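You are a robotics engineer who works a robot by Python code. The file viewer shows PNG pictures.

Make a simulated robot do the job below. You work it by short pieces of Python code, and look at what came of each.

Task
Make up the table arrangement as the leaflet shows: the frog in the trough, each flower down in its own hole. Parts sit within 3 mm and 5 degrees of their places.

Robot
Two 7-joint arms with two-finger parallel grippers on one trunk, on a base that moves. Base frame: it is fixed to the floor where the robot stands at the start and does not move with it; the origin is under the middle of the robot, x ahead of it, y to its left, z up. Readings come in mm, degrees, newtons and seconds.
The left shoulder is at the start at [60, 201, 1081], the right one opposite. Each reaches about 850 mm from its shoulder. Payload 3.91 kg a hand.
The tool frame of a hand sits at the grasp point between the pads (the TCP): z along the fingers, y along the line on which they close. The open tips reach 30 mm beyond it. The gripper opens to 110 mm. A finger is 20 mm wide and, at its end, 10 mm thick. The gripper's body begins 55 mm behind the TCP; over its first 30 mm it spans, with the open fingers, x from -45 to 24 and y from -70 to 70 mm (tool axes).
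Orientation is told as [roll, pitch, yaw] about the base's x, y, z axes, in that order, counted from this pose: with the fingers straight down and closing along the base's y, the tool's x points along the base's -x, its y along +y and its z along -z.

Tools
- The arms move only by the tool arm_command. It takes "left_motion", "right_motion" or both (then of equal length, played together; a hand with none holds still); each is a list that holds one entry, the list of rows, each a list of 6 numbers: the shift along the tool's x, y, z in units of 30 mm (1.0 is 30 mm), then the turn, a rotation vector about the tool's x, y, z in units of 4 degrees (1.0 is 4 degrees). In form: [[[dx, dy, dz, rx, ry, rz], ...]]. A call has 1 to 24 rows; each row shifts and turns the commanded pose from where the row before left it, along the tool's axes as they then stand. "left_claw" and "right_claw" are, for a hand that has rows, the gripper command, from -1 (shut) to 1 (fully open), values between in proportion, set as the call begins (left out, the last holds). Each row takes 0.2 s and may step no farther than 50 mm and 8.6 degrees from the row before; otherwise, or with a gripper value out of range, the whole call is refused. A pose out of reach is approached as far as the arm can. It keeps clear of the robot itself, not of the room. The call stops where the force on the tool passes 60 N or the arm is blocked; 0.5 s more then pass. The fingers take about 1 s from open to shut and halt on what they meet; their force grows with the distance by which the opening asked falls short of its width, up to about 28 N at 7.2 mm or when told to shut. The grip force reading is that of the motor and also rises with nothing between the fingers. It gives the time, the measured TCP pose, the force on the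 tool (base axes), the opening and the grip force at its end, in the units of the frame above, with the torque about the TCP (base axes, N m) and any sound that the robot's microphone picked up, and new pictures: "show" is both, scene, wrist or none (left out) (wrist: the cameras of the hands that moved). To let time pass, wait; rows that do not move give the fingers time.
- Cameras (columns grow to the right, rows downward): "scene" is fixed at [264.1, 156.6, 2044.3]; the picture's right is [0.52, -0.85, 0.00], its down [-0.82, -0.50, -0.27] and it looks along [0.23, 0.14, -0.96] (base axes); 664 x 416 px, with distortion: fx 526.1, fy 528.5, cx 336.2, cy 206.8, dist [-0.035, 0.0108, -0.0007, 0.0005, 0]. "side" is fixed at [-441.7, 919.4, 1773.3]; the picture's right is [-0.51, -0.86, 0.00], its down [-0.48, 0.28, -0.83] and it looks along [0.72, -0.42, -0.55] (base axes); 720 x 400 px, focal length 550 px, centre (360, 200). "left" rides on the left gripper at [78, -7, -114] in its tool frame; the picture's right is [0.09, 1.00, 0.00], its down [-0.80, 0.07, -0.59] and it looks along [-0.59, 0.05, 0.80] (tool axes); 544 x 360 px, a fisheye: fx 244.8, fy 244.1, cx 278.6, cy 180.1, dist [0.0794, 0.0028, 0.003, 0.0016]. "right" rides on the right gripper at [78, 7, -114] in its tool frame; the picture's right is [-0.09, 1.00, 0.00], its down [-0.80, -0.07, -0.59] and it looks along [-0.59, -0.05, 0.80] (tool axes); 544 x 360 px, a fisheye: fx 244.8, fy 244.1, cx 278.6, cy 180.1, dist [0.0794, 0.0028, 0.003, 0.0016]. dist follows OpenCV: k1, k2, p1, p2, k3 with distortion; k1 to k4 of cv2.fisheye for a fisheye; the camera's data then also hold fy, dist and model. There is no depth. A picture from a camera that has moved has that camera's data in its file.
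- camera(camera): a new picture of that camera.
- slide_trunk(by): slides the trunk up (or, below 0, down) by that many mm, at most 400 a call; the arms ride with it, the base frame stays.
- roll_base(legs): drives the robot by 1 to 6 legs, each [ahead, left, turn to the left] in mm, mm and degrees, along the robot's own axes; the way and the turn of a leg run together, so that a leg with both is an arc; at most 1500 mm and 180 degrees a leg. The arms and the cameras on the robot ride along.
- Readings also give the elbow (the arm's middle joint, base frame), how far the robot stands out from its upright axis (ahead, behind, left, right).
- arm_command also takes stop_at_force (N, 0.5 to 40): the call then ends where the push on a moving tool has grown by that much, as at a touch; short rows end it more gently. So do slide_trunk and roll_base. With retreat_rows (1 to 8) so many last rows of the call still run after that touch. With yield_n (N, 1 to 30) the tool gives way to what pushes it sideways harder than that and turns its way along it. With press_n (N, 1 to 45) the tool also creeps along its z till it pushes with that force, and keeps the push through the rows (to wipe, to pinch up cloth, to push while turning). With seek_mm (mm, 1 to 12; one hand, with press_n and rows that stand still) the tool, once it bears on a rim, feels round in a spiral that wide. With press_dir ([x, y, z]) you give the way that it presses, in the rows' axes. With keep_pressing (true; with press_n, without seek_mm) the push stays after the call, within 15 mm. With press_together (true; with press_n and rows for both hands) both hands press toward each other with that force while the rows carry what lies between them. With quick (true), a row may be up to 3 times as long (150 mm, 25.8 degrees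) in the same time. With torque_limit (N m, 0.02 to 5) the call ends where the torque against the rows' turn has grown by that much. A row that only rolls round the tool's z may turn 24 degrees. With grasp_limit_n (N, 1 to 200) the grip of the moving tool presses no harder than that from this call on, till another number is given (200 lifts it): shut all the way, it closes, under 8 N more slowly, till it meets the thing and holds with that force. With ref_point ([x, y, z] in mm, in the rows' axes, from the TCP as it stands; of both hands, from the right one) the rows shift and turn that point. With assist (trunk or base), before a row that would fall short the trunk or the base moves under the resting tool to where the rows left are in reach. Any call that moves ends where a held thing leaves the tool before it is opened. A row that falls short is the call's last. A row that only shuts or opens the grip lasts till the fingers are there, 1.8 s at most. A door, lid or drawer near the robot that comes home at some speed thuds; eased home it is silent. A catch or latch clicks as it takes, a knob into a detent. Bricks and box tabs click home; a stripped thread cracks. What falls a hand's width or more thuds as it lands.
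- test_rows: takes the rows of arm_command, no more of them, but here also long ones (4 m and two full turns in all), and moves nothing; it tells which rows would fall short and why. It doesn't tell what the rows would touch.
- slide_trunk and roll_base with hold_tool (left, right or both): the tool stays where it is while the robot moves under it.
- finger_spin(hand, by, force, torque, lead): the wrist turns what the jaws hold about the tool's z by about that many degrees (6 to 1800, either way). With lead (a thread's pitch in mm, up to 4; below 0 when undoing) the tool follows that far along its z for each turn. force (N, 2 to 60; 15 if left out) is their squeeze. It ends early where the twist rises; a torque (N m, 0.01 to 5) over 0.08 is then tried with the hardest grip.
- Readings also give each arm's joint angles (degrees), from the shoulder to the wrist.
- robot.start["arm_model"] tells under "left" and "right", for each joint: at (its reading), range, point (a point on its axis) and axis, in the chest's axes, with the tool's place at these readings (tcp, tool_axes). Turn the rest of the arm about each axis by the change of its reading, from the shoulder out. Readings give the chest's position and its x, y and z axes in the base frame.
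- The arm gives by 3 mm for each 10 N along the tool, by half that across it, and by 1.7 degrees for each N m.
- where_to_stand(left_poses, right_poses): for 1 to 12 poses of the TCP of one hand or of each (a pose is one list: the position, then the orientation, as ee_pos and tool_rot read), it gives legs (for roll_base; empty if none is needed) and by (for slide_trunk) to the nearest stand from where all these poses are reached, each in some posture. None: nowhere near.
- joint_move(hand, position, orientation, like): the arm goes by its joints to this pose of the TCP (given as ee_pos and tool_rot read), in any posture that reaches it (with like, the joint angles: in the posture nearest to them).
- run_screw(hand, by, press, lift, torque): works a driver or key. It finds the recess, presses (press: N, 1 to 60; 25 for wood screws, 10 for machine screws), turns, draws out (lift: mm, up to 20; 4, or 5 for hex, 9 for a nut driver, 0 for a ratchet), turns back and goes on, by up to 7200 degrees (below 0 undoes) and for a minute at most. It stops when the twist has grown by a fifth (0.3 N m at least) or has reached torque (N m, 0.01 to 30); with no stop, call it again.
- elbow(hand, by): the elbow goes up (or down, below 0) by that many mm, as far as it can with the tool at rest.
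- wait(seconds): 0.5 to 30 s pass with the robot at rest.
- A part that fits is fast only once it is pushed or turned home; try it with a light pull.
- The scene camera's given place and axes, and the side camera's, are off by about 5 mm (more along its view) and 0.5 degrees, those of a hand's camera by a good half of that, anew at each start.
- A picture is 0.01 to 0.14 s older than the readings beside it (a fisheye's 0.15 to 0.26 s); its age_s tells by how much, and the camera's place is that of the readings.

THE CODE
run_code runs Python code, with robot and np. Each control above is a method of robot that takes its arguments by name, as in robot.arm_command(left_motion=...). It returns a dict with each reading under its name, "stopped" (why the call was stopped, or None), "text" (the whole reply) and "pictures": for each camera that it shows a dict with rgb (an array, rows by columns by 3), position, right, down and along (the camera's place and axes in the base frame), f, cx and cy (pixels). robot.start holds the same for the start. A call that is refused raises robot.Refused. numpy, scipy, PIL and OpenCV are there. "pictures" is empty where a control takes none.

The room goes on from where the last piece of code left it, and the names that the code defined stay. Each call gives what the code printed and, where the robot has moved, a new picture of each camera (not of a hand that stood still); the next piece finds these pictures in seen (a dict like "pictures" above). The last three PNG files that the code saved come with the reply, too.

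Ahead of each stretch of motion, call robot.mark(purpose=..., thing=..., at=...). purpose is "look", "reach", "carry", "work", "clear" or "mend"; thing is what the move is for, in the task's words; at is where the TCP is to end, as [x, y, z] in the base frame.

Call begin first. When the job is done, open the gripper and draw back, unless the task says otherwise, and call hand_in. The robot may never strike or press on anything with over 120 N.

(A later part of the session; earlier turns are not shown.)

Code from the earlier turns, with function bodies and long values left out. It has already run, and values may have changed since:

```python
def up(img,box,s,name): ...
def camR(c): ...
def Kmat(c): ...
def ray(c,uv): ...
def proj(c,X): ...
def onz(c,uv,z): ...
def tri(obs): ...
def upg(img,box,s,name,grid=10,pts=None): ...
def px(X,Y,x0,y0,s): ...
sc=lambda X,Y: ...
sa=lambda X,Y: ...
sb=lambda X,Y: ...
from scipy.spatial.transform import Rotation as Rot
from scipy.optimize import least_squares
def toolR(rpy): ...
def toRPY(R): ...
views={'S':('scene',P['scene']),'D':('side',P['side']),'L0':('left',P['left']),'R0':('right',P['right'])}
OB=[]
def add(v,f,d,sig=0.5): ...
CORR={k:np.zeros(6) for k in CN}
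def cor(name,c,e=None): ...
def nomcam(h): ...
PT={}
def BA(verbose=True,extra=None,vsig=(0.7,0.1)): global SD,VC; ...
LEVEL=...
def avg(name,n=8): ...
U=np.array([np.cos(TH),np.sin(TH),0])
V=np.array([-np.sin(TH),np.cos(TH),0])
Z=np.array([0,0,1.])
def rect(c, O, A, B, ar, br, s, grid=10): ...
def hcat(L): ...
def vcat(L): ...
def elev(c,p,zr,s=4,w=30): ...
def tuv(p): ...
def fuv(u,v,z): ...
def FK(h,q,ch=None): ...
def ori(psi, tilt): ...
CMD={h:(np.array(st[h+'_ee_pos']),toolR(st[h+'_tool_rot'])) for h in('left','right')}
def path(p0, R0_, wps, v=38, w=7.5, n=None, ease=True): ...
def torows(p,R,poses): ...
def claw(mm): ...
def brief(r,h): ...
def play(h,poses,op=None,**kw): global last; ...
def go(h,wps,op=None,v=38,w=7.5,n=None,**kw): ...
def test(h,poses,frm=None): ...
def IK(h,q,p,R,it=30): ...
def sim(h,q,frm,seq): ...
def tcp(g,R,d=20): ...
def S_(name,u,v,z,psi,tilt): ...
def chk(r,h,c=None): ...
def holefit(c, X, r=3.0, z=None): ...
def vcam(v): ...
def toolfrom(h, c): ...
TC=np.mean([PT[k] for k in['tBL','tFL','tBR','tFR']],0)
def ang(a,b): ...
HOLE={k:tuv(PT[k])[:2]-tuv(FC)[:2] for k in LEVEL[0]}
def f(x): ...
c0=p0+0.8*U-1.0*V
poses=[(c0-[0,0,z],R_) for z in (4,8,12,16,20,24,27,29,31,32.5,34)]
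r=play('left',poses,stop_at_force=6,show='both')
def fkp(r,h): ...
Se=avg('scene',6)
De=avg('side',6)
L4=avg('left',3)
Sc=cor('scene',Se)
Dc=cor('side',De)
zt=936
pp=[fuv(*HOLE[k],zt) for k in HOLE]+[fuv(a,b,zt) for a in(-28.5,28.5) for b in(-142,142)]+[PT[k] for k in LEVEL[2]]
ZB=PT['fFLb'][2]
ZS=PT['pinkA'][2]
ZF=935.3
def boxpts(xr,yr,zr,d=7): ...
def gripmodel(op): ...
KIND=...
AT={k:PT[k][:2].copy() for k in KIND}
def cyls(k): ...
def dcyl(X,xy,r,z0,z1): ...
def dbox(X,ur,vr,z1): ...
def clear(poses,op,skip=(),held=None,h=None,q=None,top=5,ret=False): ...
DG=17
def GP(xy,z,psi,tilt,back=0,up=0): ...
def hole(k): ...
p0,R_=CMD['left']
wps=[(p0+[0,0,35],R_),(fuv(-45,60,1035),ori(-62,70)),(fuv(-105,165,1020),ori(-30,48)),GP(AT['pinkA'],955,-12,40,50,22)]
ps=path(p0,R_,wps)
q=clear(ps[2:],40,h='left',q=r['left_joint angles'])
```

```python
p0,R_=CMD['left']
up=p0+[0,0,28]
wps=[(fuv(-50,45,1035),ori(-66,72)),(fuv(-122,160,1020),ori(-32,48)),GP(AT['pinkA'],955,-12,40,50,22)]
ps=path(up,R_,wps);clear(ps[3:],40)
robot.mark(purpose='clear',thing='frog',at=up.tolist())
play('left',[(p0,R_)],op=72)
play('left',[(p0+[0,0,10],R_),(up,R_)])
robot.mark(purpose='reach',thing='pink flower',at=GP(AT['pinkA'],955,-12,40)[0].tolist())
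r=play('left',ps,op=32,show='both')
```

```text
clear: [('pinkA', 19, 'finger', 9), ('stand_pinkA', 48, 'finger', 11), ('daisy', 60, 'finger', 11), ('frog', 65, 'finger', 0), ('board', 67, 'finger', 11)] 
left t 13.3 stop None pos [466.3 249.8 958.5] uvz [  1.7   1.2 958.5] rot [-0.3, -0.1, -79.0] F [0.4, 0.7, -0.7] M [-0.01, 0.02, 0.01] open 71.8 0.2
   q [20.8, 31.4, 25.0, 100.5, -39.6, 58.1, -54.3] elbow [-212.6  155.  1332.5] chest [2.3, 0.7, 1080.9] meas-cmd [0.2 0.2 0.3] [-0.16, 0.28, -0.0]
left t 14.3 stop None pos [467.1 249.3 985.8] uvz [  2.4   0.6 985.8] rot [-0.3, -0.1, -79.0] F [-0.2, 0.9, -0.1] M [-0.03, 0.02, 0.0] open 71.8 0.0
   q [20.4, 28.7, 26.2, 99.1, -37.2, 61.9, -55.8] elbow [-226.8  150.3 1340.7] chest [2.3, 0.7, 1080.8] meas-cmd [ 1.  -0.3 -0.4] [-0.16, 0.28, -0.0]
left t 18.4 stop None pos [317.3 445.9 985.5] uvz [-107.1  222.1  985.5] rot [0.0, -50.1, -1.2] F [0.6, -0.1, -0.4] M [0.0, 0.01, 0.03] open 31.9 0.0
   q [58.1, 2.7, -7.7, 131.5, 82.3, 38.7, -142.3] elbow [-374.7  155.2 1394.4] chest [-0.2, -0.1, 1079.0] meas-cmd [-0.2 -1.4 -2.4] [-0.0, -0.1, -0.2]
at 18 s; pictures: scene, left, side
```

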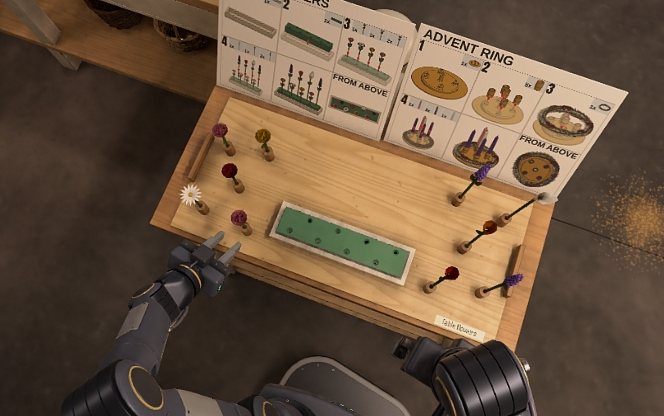

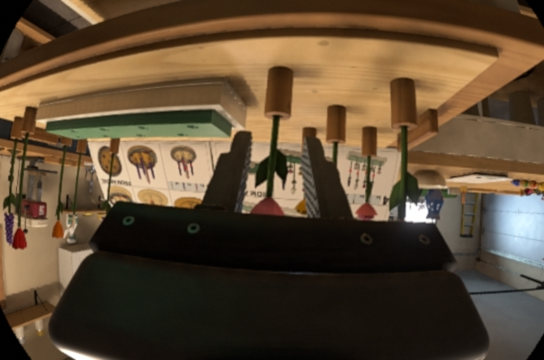

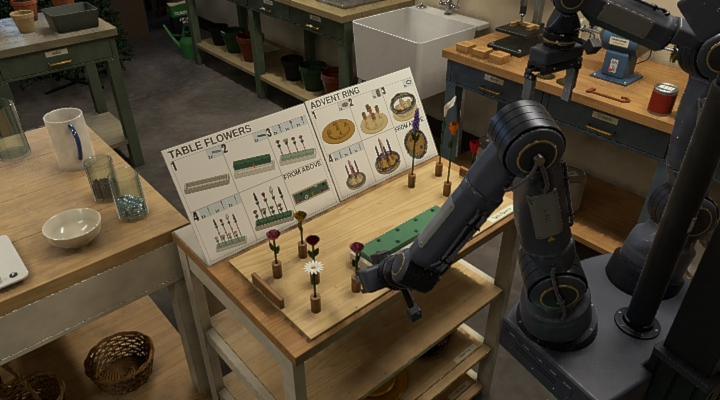

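```python
Sf=avg('scene',6);Df=avg('side',6);L5=avg('left',4);chk(r,'left',L5)
Sc=cor('scene',Sf);Dc=cor('side',Df);c=cor('left',L5)
pp=[PT[k] for k in LEVEL[3]]+[hole(k) for k in HOLE]
upg(L5['rgb'],(230,55,440,225),6,'a.png',pts=proj(c,pp))
upg(L5['rgb'],(0,65,260,165),5,'b.png',pts=proj(c,pp+[PT[k] for k in LEVEL[2]]))
rect(Sc,fuv(0,0,ZF),-V,U,(-165,165),(-50,50),4).save('c.png')
print(tuv(c['position']))
```

```text
FK [315.  443.4 985.9] [  0.1 -50.1  -1.4] read [317.3, 445.9, 985.5]
cam in tool [  79.2   -8.1 -115.4] tcp by cam [315.4 444.8 985.5]
[-243.2  244.3  998.5]
at 18 s; pictures: a.png, b.png, c.png
```

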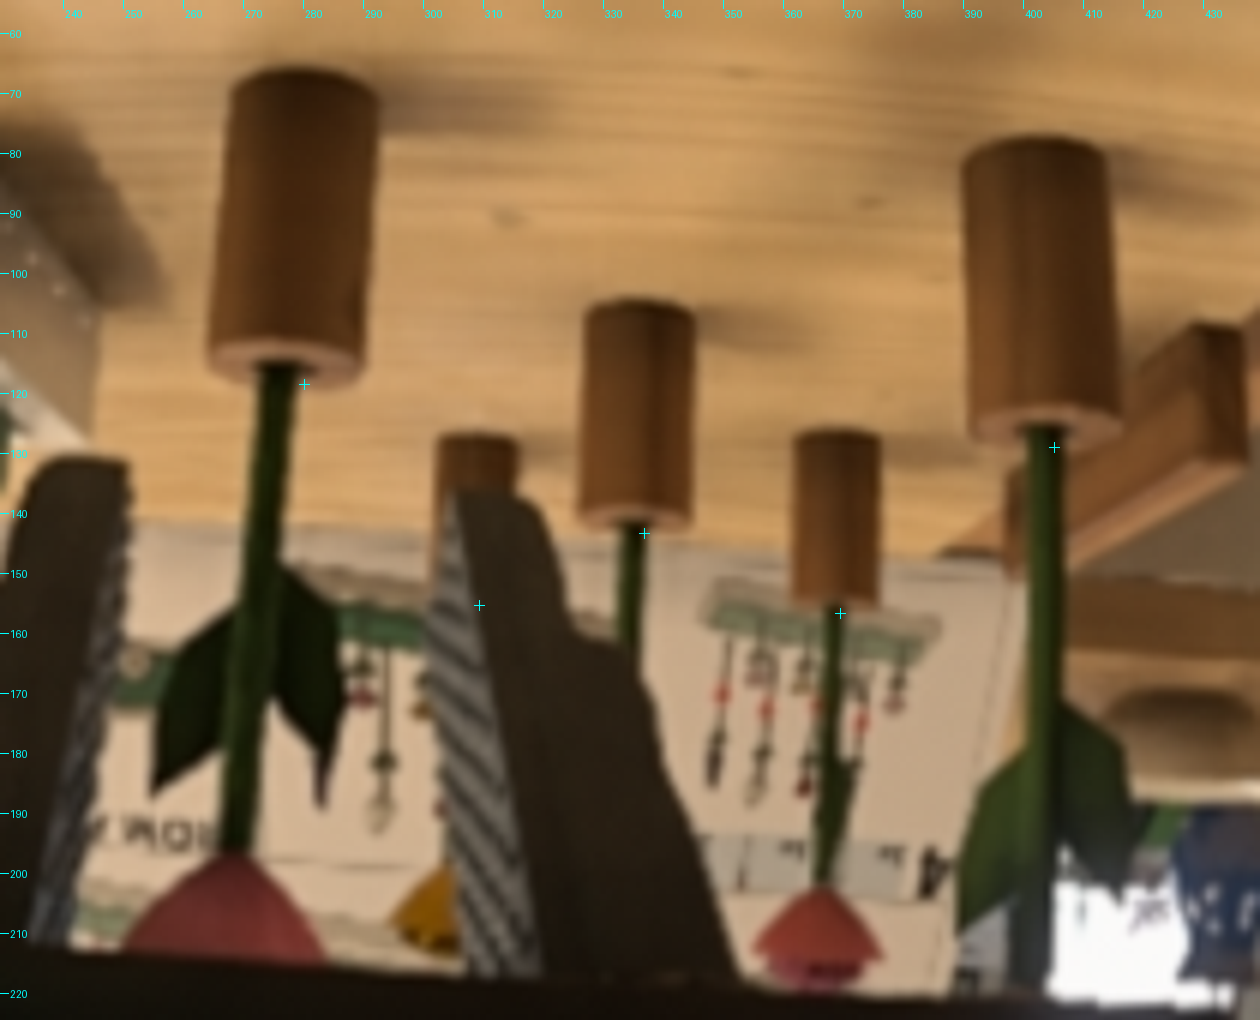

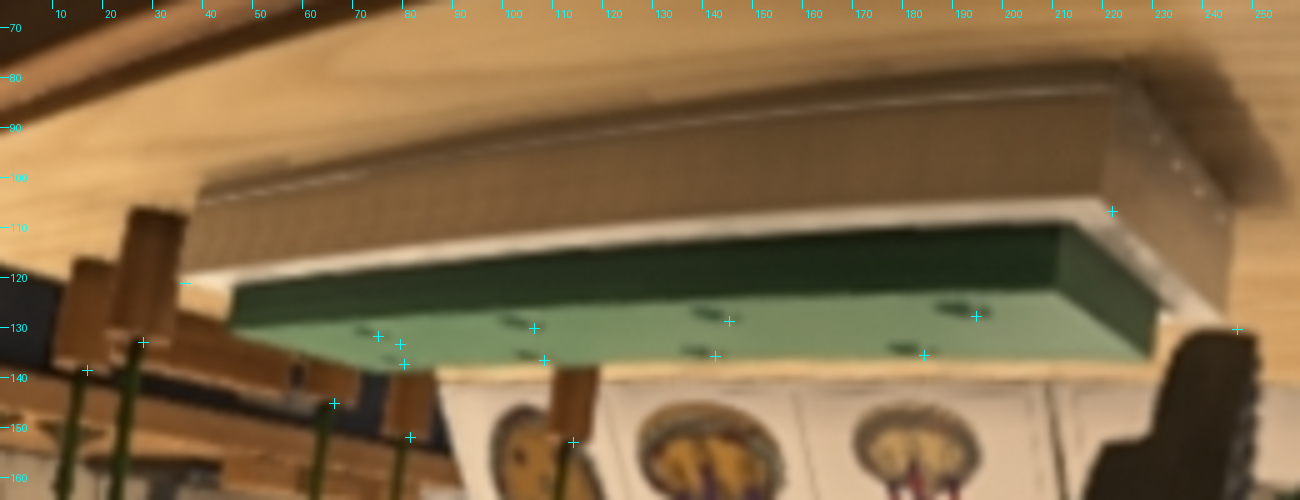

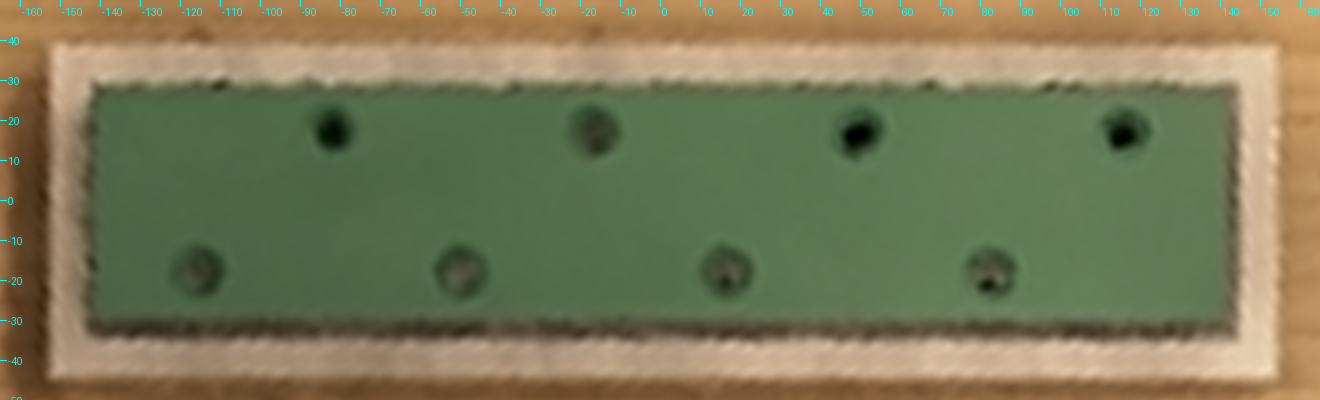

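```python
views['L5']=('left',L5)
hv={'F1':(198,271),'F2':(461,272),'F3':(727,272),'F4':(991,272),'B1':(332,131),'B2':(595,131),'B3':(860,131),'B4':(1125,130)}
for k,(X,Y) in hv.items():
    w=fuv(50-Y/4,165-X/4,ZF);OB.append(('S','h'+k,proj(Sc,w),0.25));PT['h'+k]=w
add('L5',(230,55,6),dict(pinkA=(287,365),daisy=(1046,430),dark=(636,520),pinkB=(836,604)),0.6)
add('L5',(0,65,5),dict(hF1=(964,310),hF2=(715,314),hF3=(521,323),hF4=(369,332),hB1=(912,350),hB2=(702,353),hB3=(530,356),hB4=(392,360),tFL=(1100,199),tFR=(178,274),red=(136,338),lavA=(79,368),orange=(326,402),lavB=(566,441),calla=(401,436)),0.7)
LEVEL.append(['h'+k for k in hv])
BA(vsig=(1.5,0.15));print(VC)
TC=np.mean([PT[k] for k in['tBL','tFL','tBR','tFR']],0)
for k in LEVEL[3]+LEVEL[5]: print(k,PT[k],tuv(PT[k]))
p,R=toolfrom('left',vcam('L5'));print('tool',p,np.round(toRPY(R),2).tolist(),'FK',fkp(r,'left')[0],'cmd',CMD['left'][0],toRPY(CMD['left'][1]))
print('stand in tool',(PT['pinkA']-p)@R)
c=vcam('L5')
n=cor('left',nomcam('left'))
upg(L5['rgb'],(230,55,440,225),6,'a.png',pts=np.r_[proj(c,[PT[k]+Z*z for k in LEVEL[3] for z in(0,30,60)]),proj(n,[[x,y,30] for x in(-9.2,9.2) for y in(-18.3,18.3)])])
```

```text
S rms 0.14 []
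D rms 0.21 []
L0 rms 0.25 []
R0 rms 0.2 []
L1 rms 0.06 []
L5 rms 0.22 []
left fingers [-0.  -0.1 -0.1 -0.1  0.1 -0.7  0.1  0.7]
right fingers [ 0.4  0.2 -0.2  0.8 -0.1  0.3 -0.  -0.9]
scene [2.46, 3.12, -5.1, -0.58, 0.6, -0.14]
side [-1.33, 0.12, 3.99, -0.15, 0.03, -0.08]
left [0.82, -0.1, 3.27, 0.01, 0.17, -0.22]
right [0.32, 2.34, 1.5, -0.02, 0.01, -0.17]
finger [56.9 30.2  9.1]
{'L0': array([-0.7,  0.7, -0. , -0. , -0. , -0.1]), 'R0': array([ 0.3, -0.7, -0.6,  0.1,  0. ,  0. ]), 'L1': array([-0.2, -0.3,  1. , -0. ,  0. , -0. ]), 'L5': array([1.1, 0.7, 0.4, 0. , 0.1, 0. ])}
pinkA [380.6 445.2 932.2] [-45.3 210.2 932.2]
pinkB [516.9 583.4 932.3] [114.9 319.8 932.3]
daisy [369.8 554.9 932.4] [-35.  320.  932.4]
dark [453.6 515.2 932.3] [ 39.7 265.  932.3]
yellow [553.7 498.9 932.4] [134.9 229.9 932.4]
red [480.   36.9 932.4] [ -25.6 -209.5  932.4]
lavA [530.9 -65.7 932.5] [   4.8 -320.   932.5]
lavB [686.1  76.3 932.4] [ 184.2 -210.2  932.4]
calla [697.6 -34.2 932.5] [ 174.4 -320.9  932.5]
orange [596.6  12.9 932.4] [  84.3 -255.4  932.4]
hF1 [425.4 357.5 934.4] [-18.  115.5 934.4]
hF2 [437.6 292.8 934.3] [-18.4  49.7 934.3]
hF3 [450.4 227.6 934.3] [-18.2 -16.7 934.3]
hF4 [463.  162.9 934.3] [-18.2 -82.6 934.3]
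hB1 [466.2 331.2 934.3] [ 17.   82.  934.3]
hB2 [478.6 266.6 934.4] [ 16.9  16.2 934.4]
hB3 [491.2 201.5 934.3] [ 16.8 -50.1 934.3]
hB4 [504.  136.5 934.3] [  17.  -116.3  934.3]
tool [315.8 446.2 986.4] [-0.01, -50.22, -1.08] FK [315.  443.4 985.9] cmd [317.5 447.3 987.9] [ -0. -50.  -1.]
stand in tool [ 0.2  0.2 84.4]
at 18 s; pictures: a.png
```

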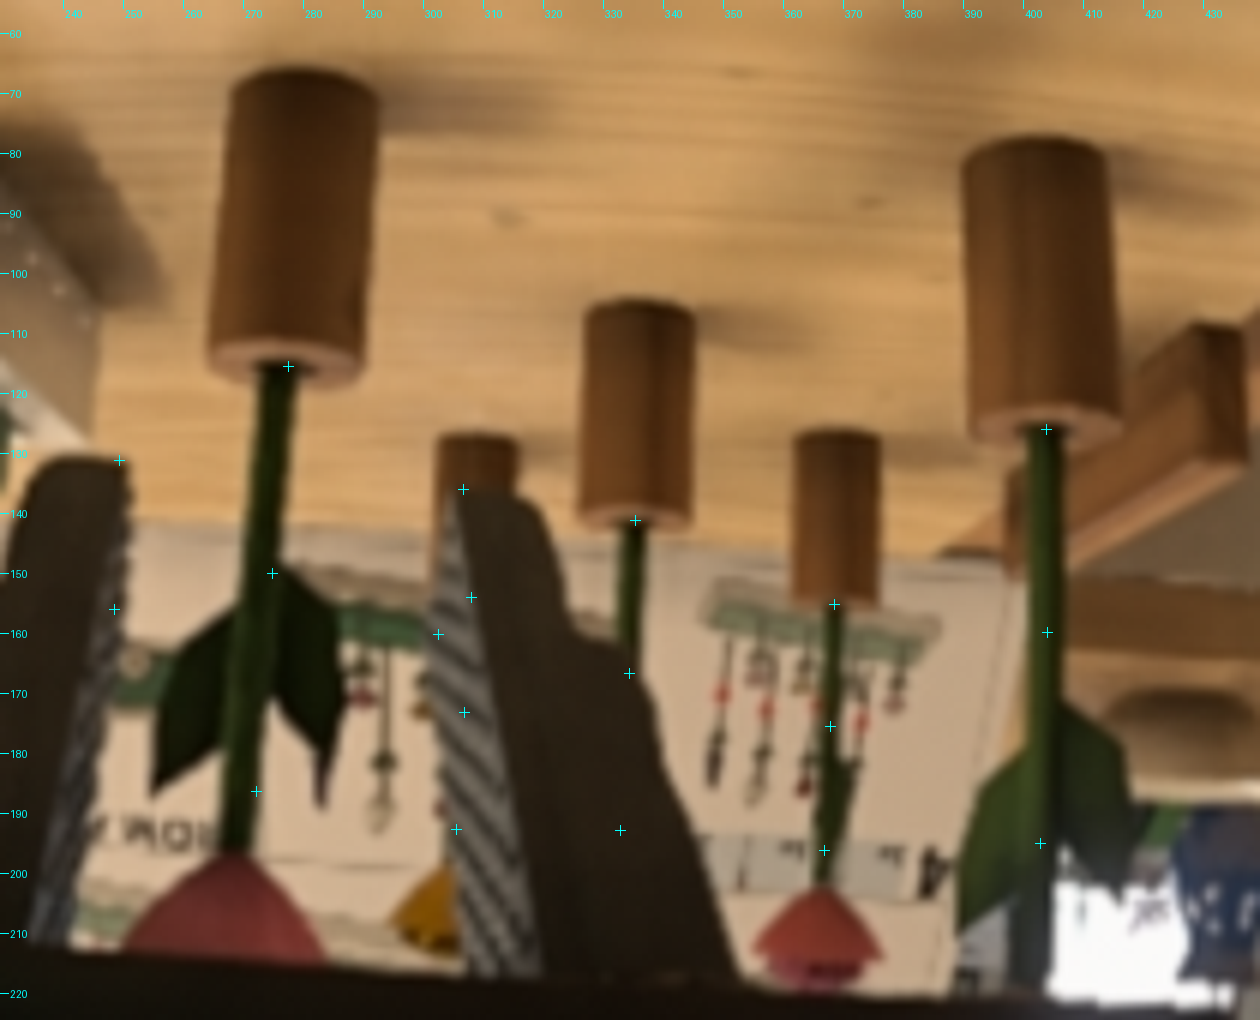

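```python
ZS=932.3;ZF=934.3;ZB=892.3
AT={k:PT[k][:2].copy() for k in KIND}
def hole(k): return PT['h'+k].copy()
def rebase(h,p): CMD[h]=(np.array(p,float),CMD[h][1])
rebase('left',p)
ZG=953.
xy=AT['pinkA']-0.4*ori(-12,40)[:2,1]
go('left',[GP(xy,ZG,-12,40,22,4),GP(xy,ZG,-12,40)],v=18)
r=play('left',[CMD['left']],op=0,show='both')
L6=avg('left',3);chk(r,'left',L6)
upg(L6['rgb'],(200,20,360,220),5,'a.png')
```

```text
left t 20.4 stop None pos [369.4 445.6 964.1] uvz [-56.2 212.7 964.1] rot [0.0, -50.1, -1.2] F [0.6, -0.2, -0.3] M [-0.02, -0.01, -0.02] open 31.9 0.0
   q [52.9, 10.8, -3.6, 127.5, 94.7, 32.3, -148.9] elbow [-341.4  182.3 1375.2] chest [-0.1, -0.0, 1079.0] meas-cmd [1.8 0.6 0.2] [-0.0, -0.1, -0.2]
left t 21.4 stop None pos [368.2 445.9 963.3] uvz [-57.3 213.3 963.3] rot [0.0, -49.9, -1.3] F [-1.8, 1.3, -0.4] M [-0.02, 0.04, 0.05] open 5.1 28.1
   q [53.0, 10.8, -3.7, 127.5, 94.4, 32.4, -148.7] elbow [-341.4  182.3 1375.2] chest [-0.3, 0.1, 1079.0] meas-cmd [ 0.6  0.9 -0.6] [0.0, 0.1, -0.3]
FK [365.7 443.3 963.2] [ -0.  -50.   -1.2] read [368.2, 445.9, 963.3]
cam in tool [  78.9   -7.4 -114.8] tcp by cam [367.1 445.5 963.1]
at 21 s; pictures: scene, left, side, a.png
```

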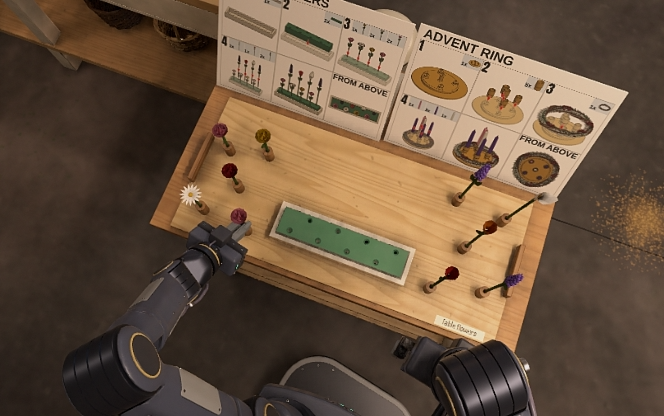

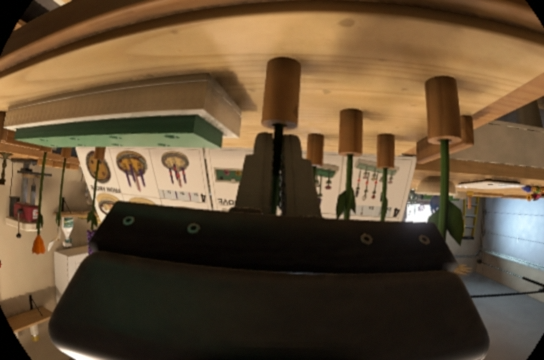

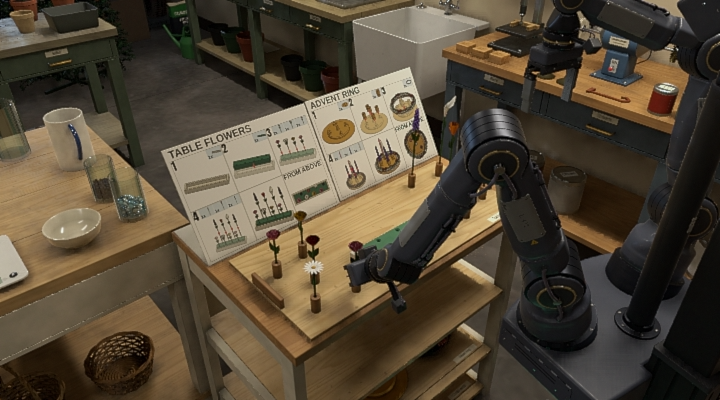

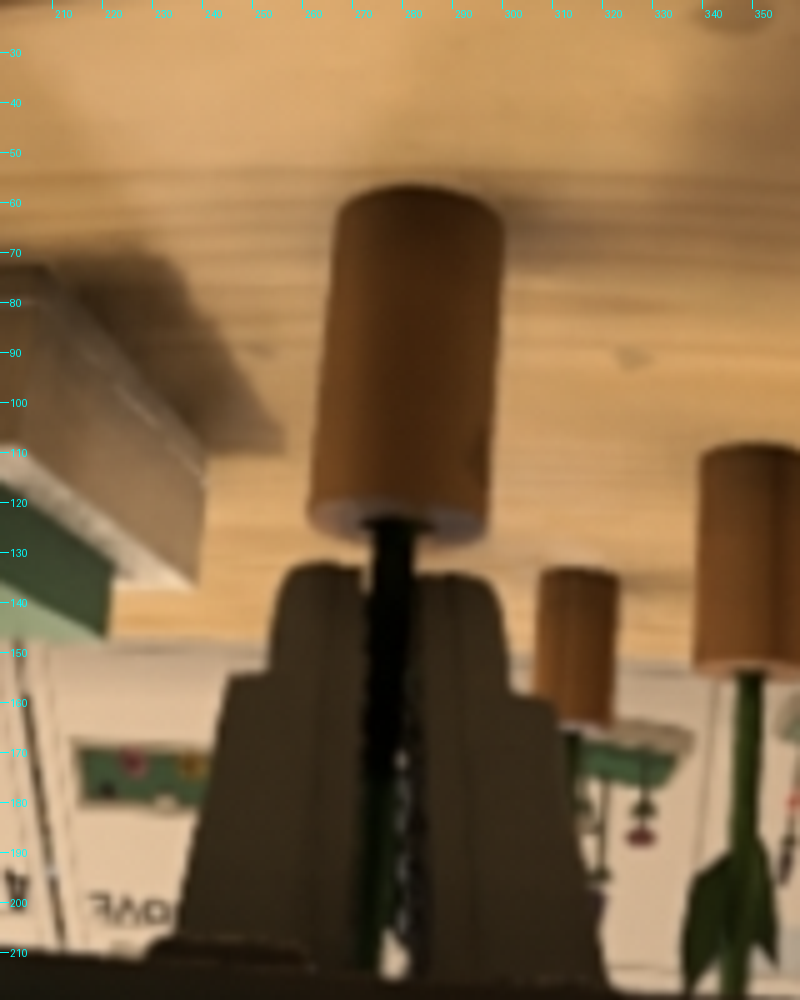

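```python
def carry(h,src,psi0,dst,psi1,tilt,zg,lift=52,top=62,hover=50,via=None,v=34):
    p0,R_=CMD[h]
    ps=[(p0+Z*z,R_) for z in (4,13,27,41)]
    a=GP(src,zg+top,psi0,tilt);b=GP(dst,zg+hover,psi1,tilt)
    via=via or []
    d=np.array(dst[:2])-np.array(src[:2])
    wps=[(p0+Z*lift,R_)]+(via if via else [GP(np.array(src[:2])+d*.2,zg+top,psi0+.2*(psi1-psi0),tilt),GP(np.array(src[:2])+d*.85,zg+top,psi0+.85*(psi1-psi0),tilt)])+[b]
    return ps+path(*wps[0],wps[1:],v=v)[0:]
ps=carry('left',AT['pinkA'],-12,hole('F4'),-22,40,ZG)
ps.insert(4,(CMD['left'][0]+Z*52,CMD['left'][1]))
print(len(ps));clear(ps,5,skip=('pinkA',),h='left',q=r['left_joint angles']);t=test('left',ps)['text'];print(t)
if t=='every row is in reach':
    robot.mark(purpose='carry',thing='pink flower',at=GP(hole('F4'),ZG+4,-22,40)[0].tolist())
    r=play('left',ps,show='both')
    L7=avg('left',3);chk(r,'left',L7);Sg=avg('scene',4);Dg=avg('side',4)
    c=cor('left',L7)
    upg(L7['rgb'],(180,30,440,170),5,'a.png',pts=proj(c,[hole(k) for k in HOLE]))
    upg(Dg['rgb'],(390,170,480,250),10,'b.png',pts=proj(cor('side',Dg),[hole(k) for k in HOLE]))
```

```text
16
  clear: [('stand_pinkA', 9, 'finger', 0), ('daisy', 28, 'body', 0), ('trough', 43, 'finger', 0), ('board', 49, 'finger', 0), ('frog', 53, 'finger', 15)] [ -56.   23.  -57.  136.  159.   19. -167.]
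every row is in reach
left t 27.1 stop None pos [ 451.7  164.8 1014.3] uvz [ -29.   -78.6 1014.3] rot [-0.4, -49.8, -10.8] F [-0.6, 0.3, 0.1] M [0.0, -0.04, -0.03] open 5.0 28.5
   q [-71.5, 45.4, -82.5, 135.8, 125.1, 36.1, -121.0] elbow [-358.3 -114.7 1381.1] chest [1.4, 0.0, 1082.0] meas-cmd [ 1.4 -0.6  0.4] [-0.22, 0.25, -0.11]
FK [ 451.1  164.  1016.4] [ -0.3 -50.  -11. ] read [451.7, 164.8, 1014.3]
cam in tool [  80.3   -6.3 -113.1] tcp by cam [ 451.1  165.6 1012. ]
at 27 s; pictures: scene, left, side, a.png, b.png
```

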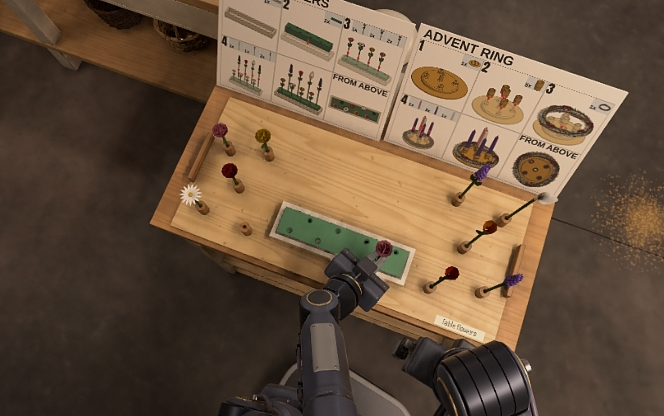

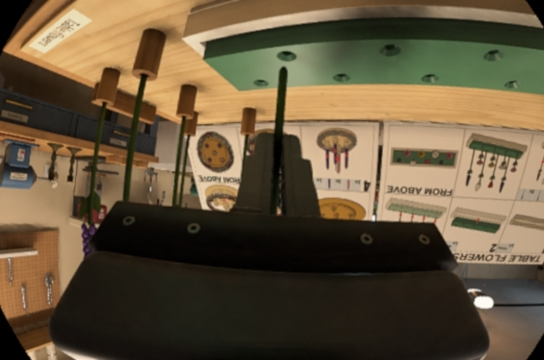

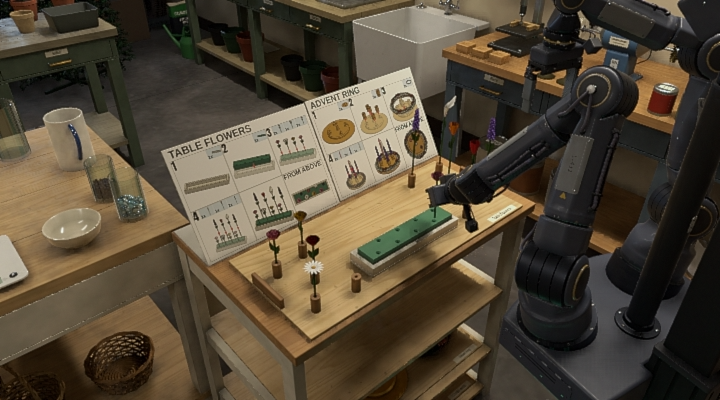

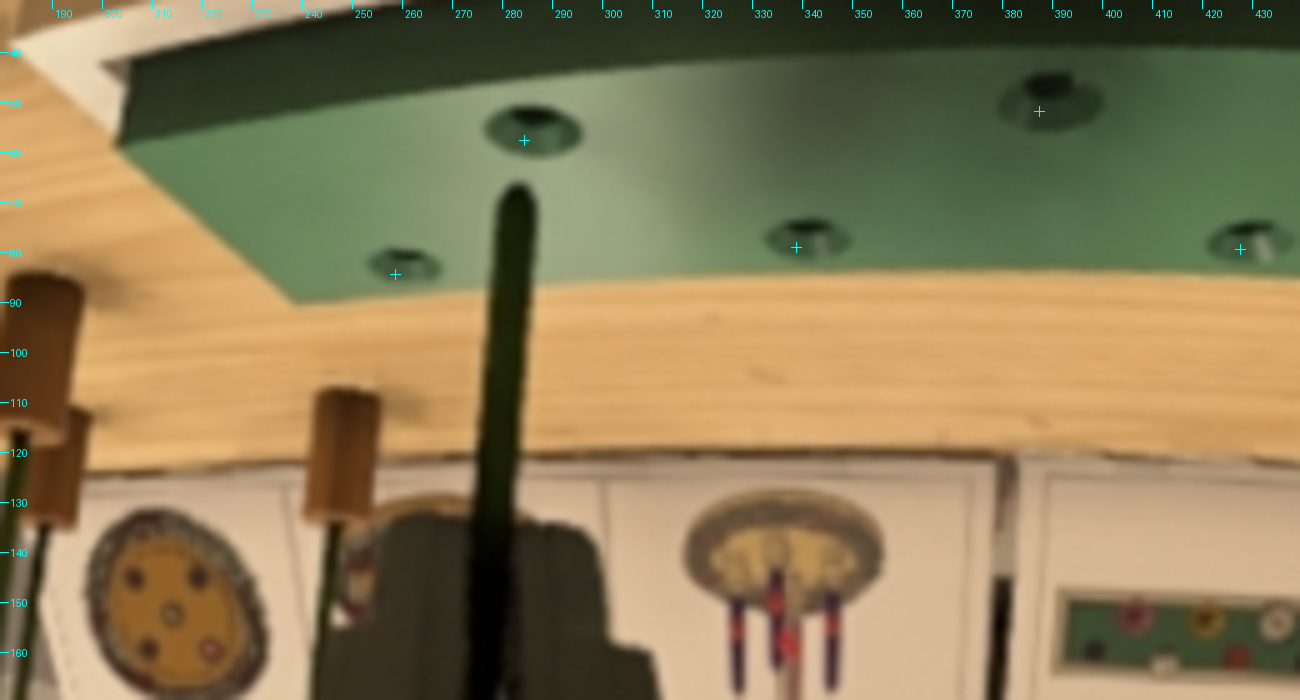

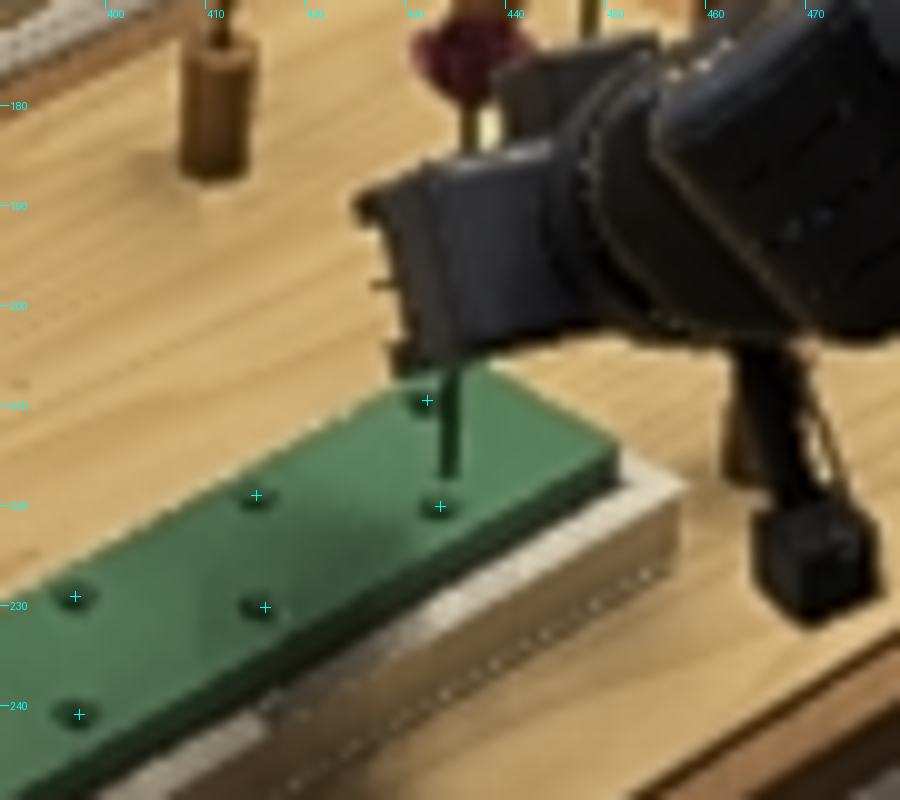

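```python
def pnp(h,c,d,show=True):
    X=np.array([PT[k] for k in d]);uv=np.array(list(d.values()))
    def f(e): return np.r_[(np.atleast_2d(proj(cor(h,c,CORR[h]+e),X))-uv).ravel()/.4,e/np.array([2.5,2.5,2.5,.25,.25,.25])]
    o=least_squares(f,np.zeros(6),loss='soft_l1',f_scale=2);cc=cor(h,c,CORR[h]+o.x)
    if show: print('pnp',np.round(o.x,2).tolist(),'res',dict(zip(d,np.round((o.fun[:-6]*.4).reshape(-1,2),1).tolist())))
    return cc
def PX(f,**d): return {k:px(*v,*f) for k,v in d.items()}
c=pnp('left',L7,PX((180,30,5),hF4=(533,131),hF3=(1050,102),hB4=(405,267),hB3=(808,239),hB2=(1250,242),lavB=(332,520),red=(20,432),orange=(44,525)))
p,R=toolfrom('left',c);print('tool',p,np.round(toRPY(R),2).tolist(),'cmd',CMD['left'][0])
Dc=cor('side',Dg)
tip,e=tri([(c,px(519,182,180,30,5)),(Dc,px(450,479,390,170,10))]);print('tip-hole',tuv(tip)-tuv(hole('F4')),e,'tip in tool',(tip-p)@R)
def stemline(cams):
    # cams: list of (camera,[two pixels on the stem]); gives a point and the direction
    N=[np.cross(ray(c,a),ray(c,b)) for c,(a,b) in cams];N=[n/np.linalg.norm(n) for n in N]
    d=np.linalg.svd(np.array(N+[np.zeros(3)]))[2][-1];d/=d[2]
    A=np.array(N);b=np.array([n@c['position'] for n,(c,_) in zip(N,cams)])
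    at=lambda z:np.r_[np.linalg.lstsq(A[:,:2],b-A[:,2]*z,rcond=None)[0],z]
    return at
at=stemline([(c,(px(517,215,180,30,5),px(495,500,180,30,5))),(Dc,(px(450,470,390,170,10),px(469,130,390,170,10)))])
for z in(945,1003,1040): print(tuv(at(z))-tuv(hole('F4')))
```

```text
pnp [-0.16, 1.31, -1.5, -0.01, -0.82, 0.44] res {'hF4': [0.8, 1.2], 'hF3': [-0.7, -0.0], 'hB4': [1.0, 0.9], 'hB3': [0.0, 0.3], 'hB2': [-0.1, -0.9], 'lavB': [3.5, 0.8], 'red': [-36.8, -38.9], 'orange': [-1.9, -17.2]}
tool [ 449.4  163.9 1014.1] [0.08, -50.07, -12.01] cmd [ 450.3  165.4 1013.9]
tip-hole [-0.7 -2.   7.7] [array([-0.3,  0.6]), array([-0. ,  0.2])] tip in tool [46.5 -0.3 56.8]
[-0.6 -1.8 10.7]
[ 3.1 -3.4 68.7]
[  5.4  -4.4 105.7]
at 27 s; pictures: none, as the robot has not moved
```

```python
c=pnp('left',L7,PX((180,30,5),hF4=(533,131),hF3=(1050,102),hB4=(405,267),hB3=(808,239),hB2=(1250,242),lavB=(332,520),orange=(20,432),calla=(44,525)))
p,R=toolfrom('left',c);print('tool',p,np.round(toRPY(R),2).tolist(),'cmd',CMD['left'][0])
tip,e=tri([(c,px(519,182,180,30,5)),(Dc,px(450,479,390,170,10))]);print('tip-hole',tuv(tip)-tuv(hole('F4')),e,'tip in tool',(tip-p)@R)
at=stemline([(c,(px(517,215,180,30,5),px(495,500,180,30,5))),(Dc,(px(450,470,390,170,10),px(469,130,390,170,10)))])
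for z in(945,1003,1040): print(tuv(at(z))-tuv(hole('F4')))
Sc=cor('scene',Sg)
upg(Sg['rgb'],(355,225,415,285),12,'a.png',pts=proj(Sc,[hole('F4'),at(1072),at(1003)]))
upg(Dg['rgb'],(410,160,470,230),12,'b.png',pts=proj(Dc,[hole('F4'),at(1072),at(1003),tip]))
```

```text
pnp [-1.59, 0.95, 0.57, -0.08, 0.07, 0.03] res {'hF4': [0.3, -0.0], 'hF3': [0.1, 0.1], 'hB4': [-0.5, -0.2], 'hB3': [-0.4, 0.1], 'hB2': [-0.0, -0.0], 'lavB': [0.7, 0.2], 'orange': [-0.1, 0.1], 'calla': [-0.1, -0.1]}
tool [ 451.6  164.2 1013.7] [-0.46, -50.1, -10.68] cmd [ 450.3  165.4 1013.9]
tip-hole [-1.3 -1.2  8.7] [array([-0.1,  0.2]), array([-0. ,  0.1])] tip in tool [47.4 -0.3 53.6]
[-1.2 -1.1 10.7]
[ 2.  -2.1 68.7]
[  4.   -2.7 105.7]
at 27 s; pictures: a.png, b.png
```

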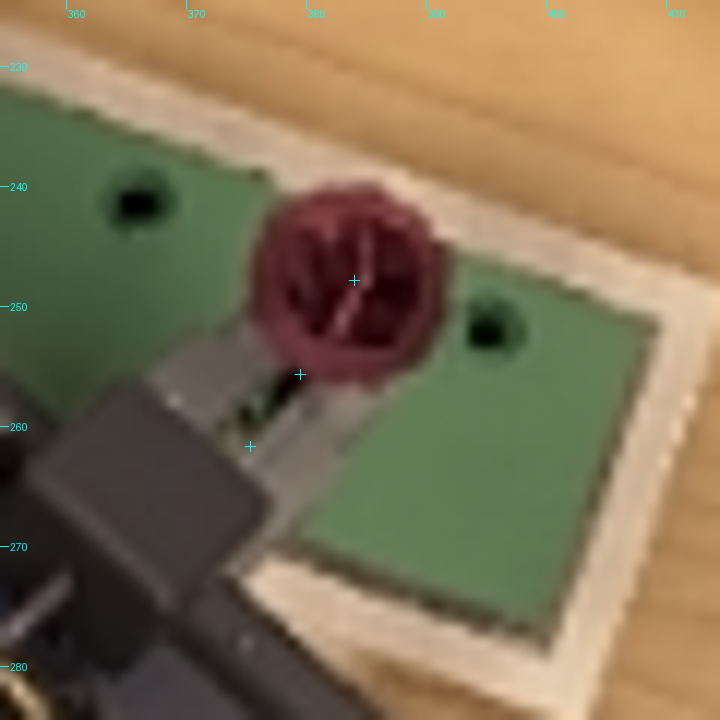

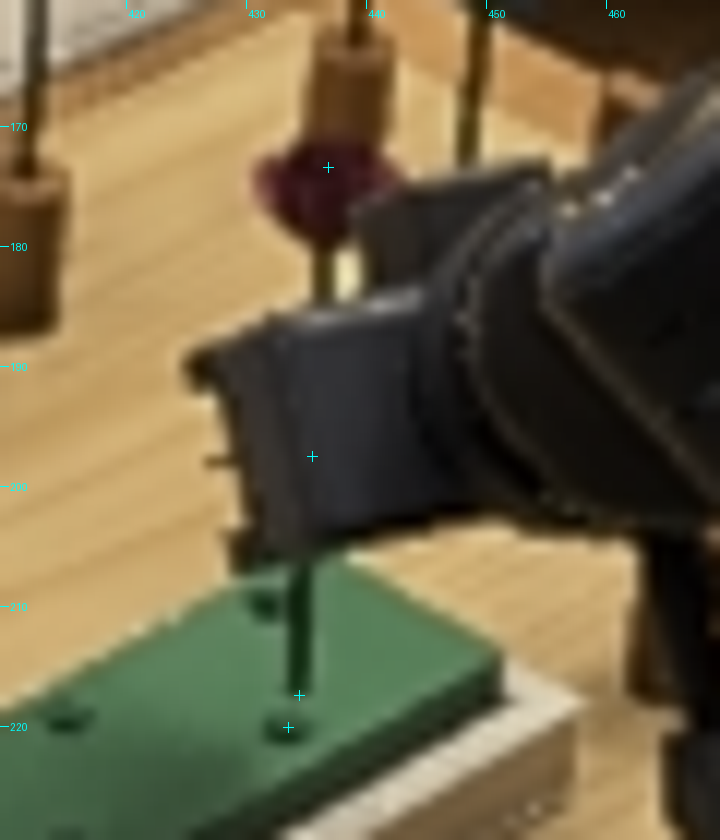

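```python
def rot_to_z(d):
    d=d/np.linalg.norm(d);a=np.cross(d,Z);s=np.linalg.norm(a)
    return np.zeros(3) if s<1e-9 else a/s*np.arcsin(s)
def insert(h,tip,dirn,k,depth=36,f=3.5,gain=1.0):
    p0,R_=CMD[h];H=hole(k);rv=rot_to_z(dirn)*gain
    print('righting by',np.round(np.degrees(rv),1))
    def pose(a,z):
        Q=Rot.from_rotvec(rv*a).as_matrix();t=tip+(H-tip)*a;t[2]=z
        return (t+Q@(p0-tip),Q@R_)
    z0=tip[2];z1=min(z0-1,H[2]+3)
    ps=[pose(.5,(z0+z1)/2),pose(1,z1)]
    ps+=[pose(1,H[2]-d) for d in (1,5,10,15,20,25,29,32,34,depth)]
    base=fkp(last,h)[0];r=play(h,ps,stop_at_force=f,show='both')
    dz=fkp(r,h)[0][2]-base[2]
    exp_dz=ps[-1][0][2]-p0[2]
    d=depth-(dz-exp_dz);print('tip depth about %.1f'%d)
    if r['stopped']: CMD[h]=pose(1,H[2]-d)
    return r
rebase('left',p)
r=insert('left',tip,at(1040)-at(945),'F4')
```

```text
righting by [-0.3 -3.2  0. ]
left t 28.8 stop stopped in row 6 (left hand): the force on the tool changed by as much as was asked; the commanded pose now lies on the row's line, as far along as the tool got pos [ 449.1  166.6 1000.2] uvz [ -31.2  -76.3 1000.2] rot [0.5, -53.1, -11.5] F [-1.3, 0.1, 1.7] M [0.01, 0.06, -0.01] open 5.0 28.1
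   q [-68.0, 51.8, -81.0, 138.7, 134.9, 45.4, -127.3] elbow [-339.7 -141.8 1360.7] chest [1.4, 0.0, 1082.0] meas-cmd [ 0.4  0.6 32. ] [0.03, 0.12, -0.11]
t: 28.8
left_ee_pos: [449.1, 166.6, 1000.2]
left_tool_rot: [0.5, -53.1, -11.5]
left_force: [-1.3, 0.1, 1.7]
left_moment: [0.01, 0.06, -0.01]
left_opening: 5.0
left_grasp_force: 28.1
left_joint angles: [-68.0, 51.8, -81.0, 138.7, 134.9, 45.4, -127.3]
left_elbow: [158.7, 43.5, 1360.7]
right_ee_pos: [308.3, 9.4, 1311.7]
right_tool_rot: [0.1, 0.1, 0.0]
right_force: [0.2, 0.3, 0.2]
right_moment: [0.02, -0.01, -0.01]
right_opening: 109.9
right_grasp_force: 0.1
right_joint angles: [-54.5, 20.1, 0.2, 65.8, -12.3, 110.2, 52.1]
right_elbow: [125.5, -220.6, 1409.8]
left joints allow a turn about the tool's z of: [90.0, -340.0]
trunk travel left (down, up): [-524.0, 66.0]
robot x, y, heading: [-2.1, -1.3, 0.2]
stands out: [480.0, 287.0, 293.0, 301.0]
chest position: [1.4, 0.0, 1082.0]
chest axes: [[1.0, 0.0, -0.0012], [0.0, 1.0, 0.0], [0.0012, 0.0, 1.0]]
stopped in row 6 (left hand): the force on the tool changed by as much as was asked; the commanded pose now lies on the row's line, as far along as the tool got
tip depth about 5.3
at 29 s; pictures: scene, left, side
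```

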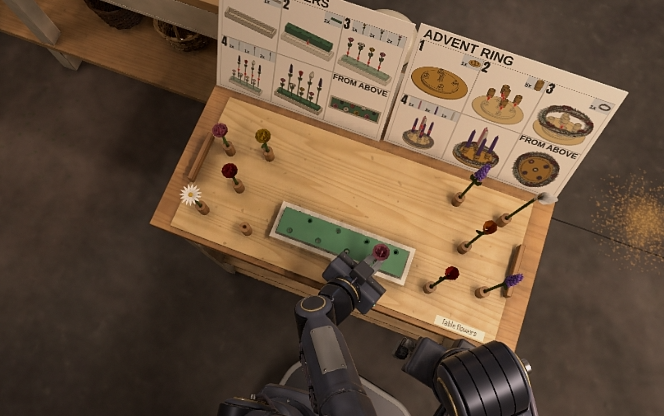

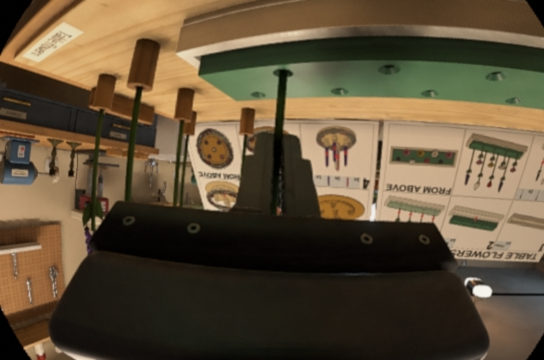

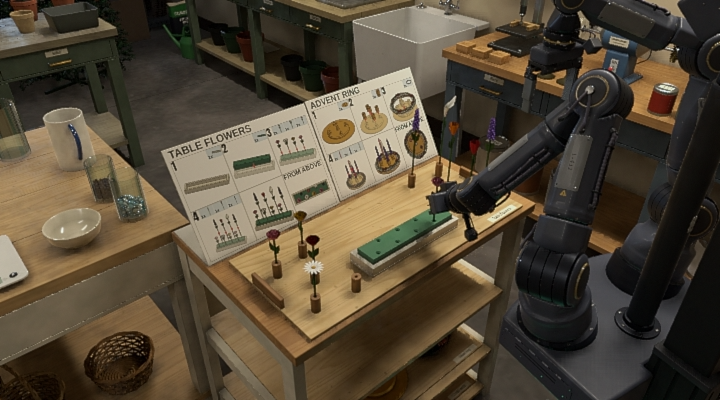

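```python
L8=avg('left',3);Sh=avg('scene',4);Dh=avg('side',6);chk(r,'left',L8)
Dc=cor('side',Dh);Sc=cor('scene',Sh)
upg(L8['rgb'],(180,30,440,170),5,'a.png')
upg(Dh['rgb'],(410,165,470,235),12,'b.png',pts=proj(Dc,[hole('F4')+Z*z for z in(0,30,60,90,120)]))
upg(Sh['rgb'],(355,225,415,285),12,'c.png',pts=proj(Sc,[hole('F4')+Z*z for z in(0,55,122)]))
```

```text
FK [ 448.1  166.1 1001.7] [  0.6 -53.1 -11.6] read [449.1, 166.6, 1000.2]
cam in tool [  79.9   -7.  -114.4] tcp by cam [447.7 166.9 998.9]
at 29 s; pictures: a.png, b.png, c.png
```

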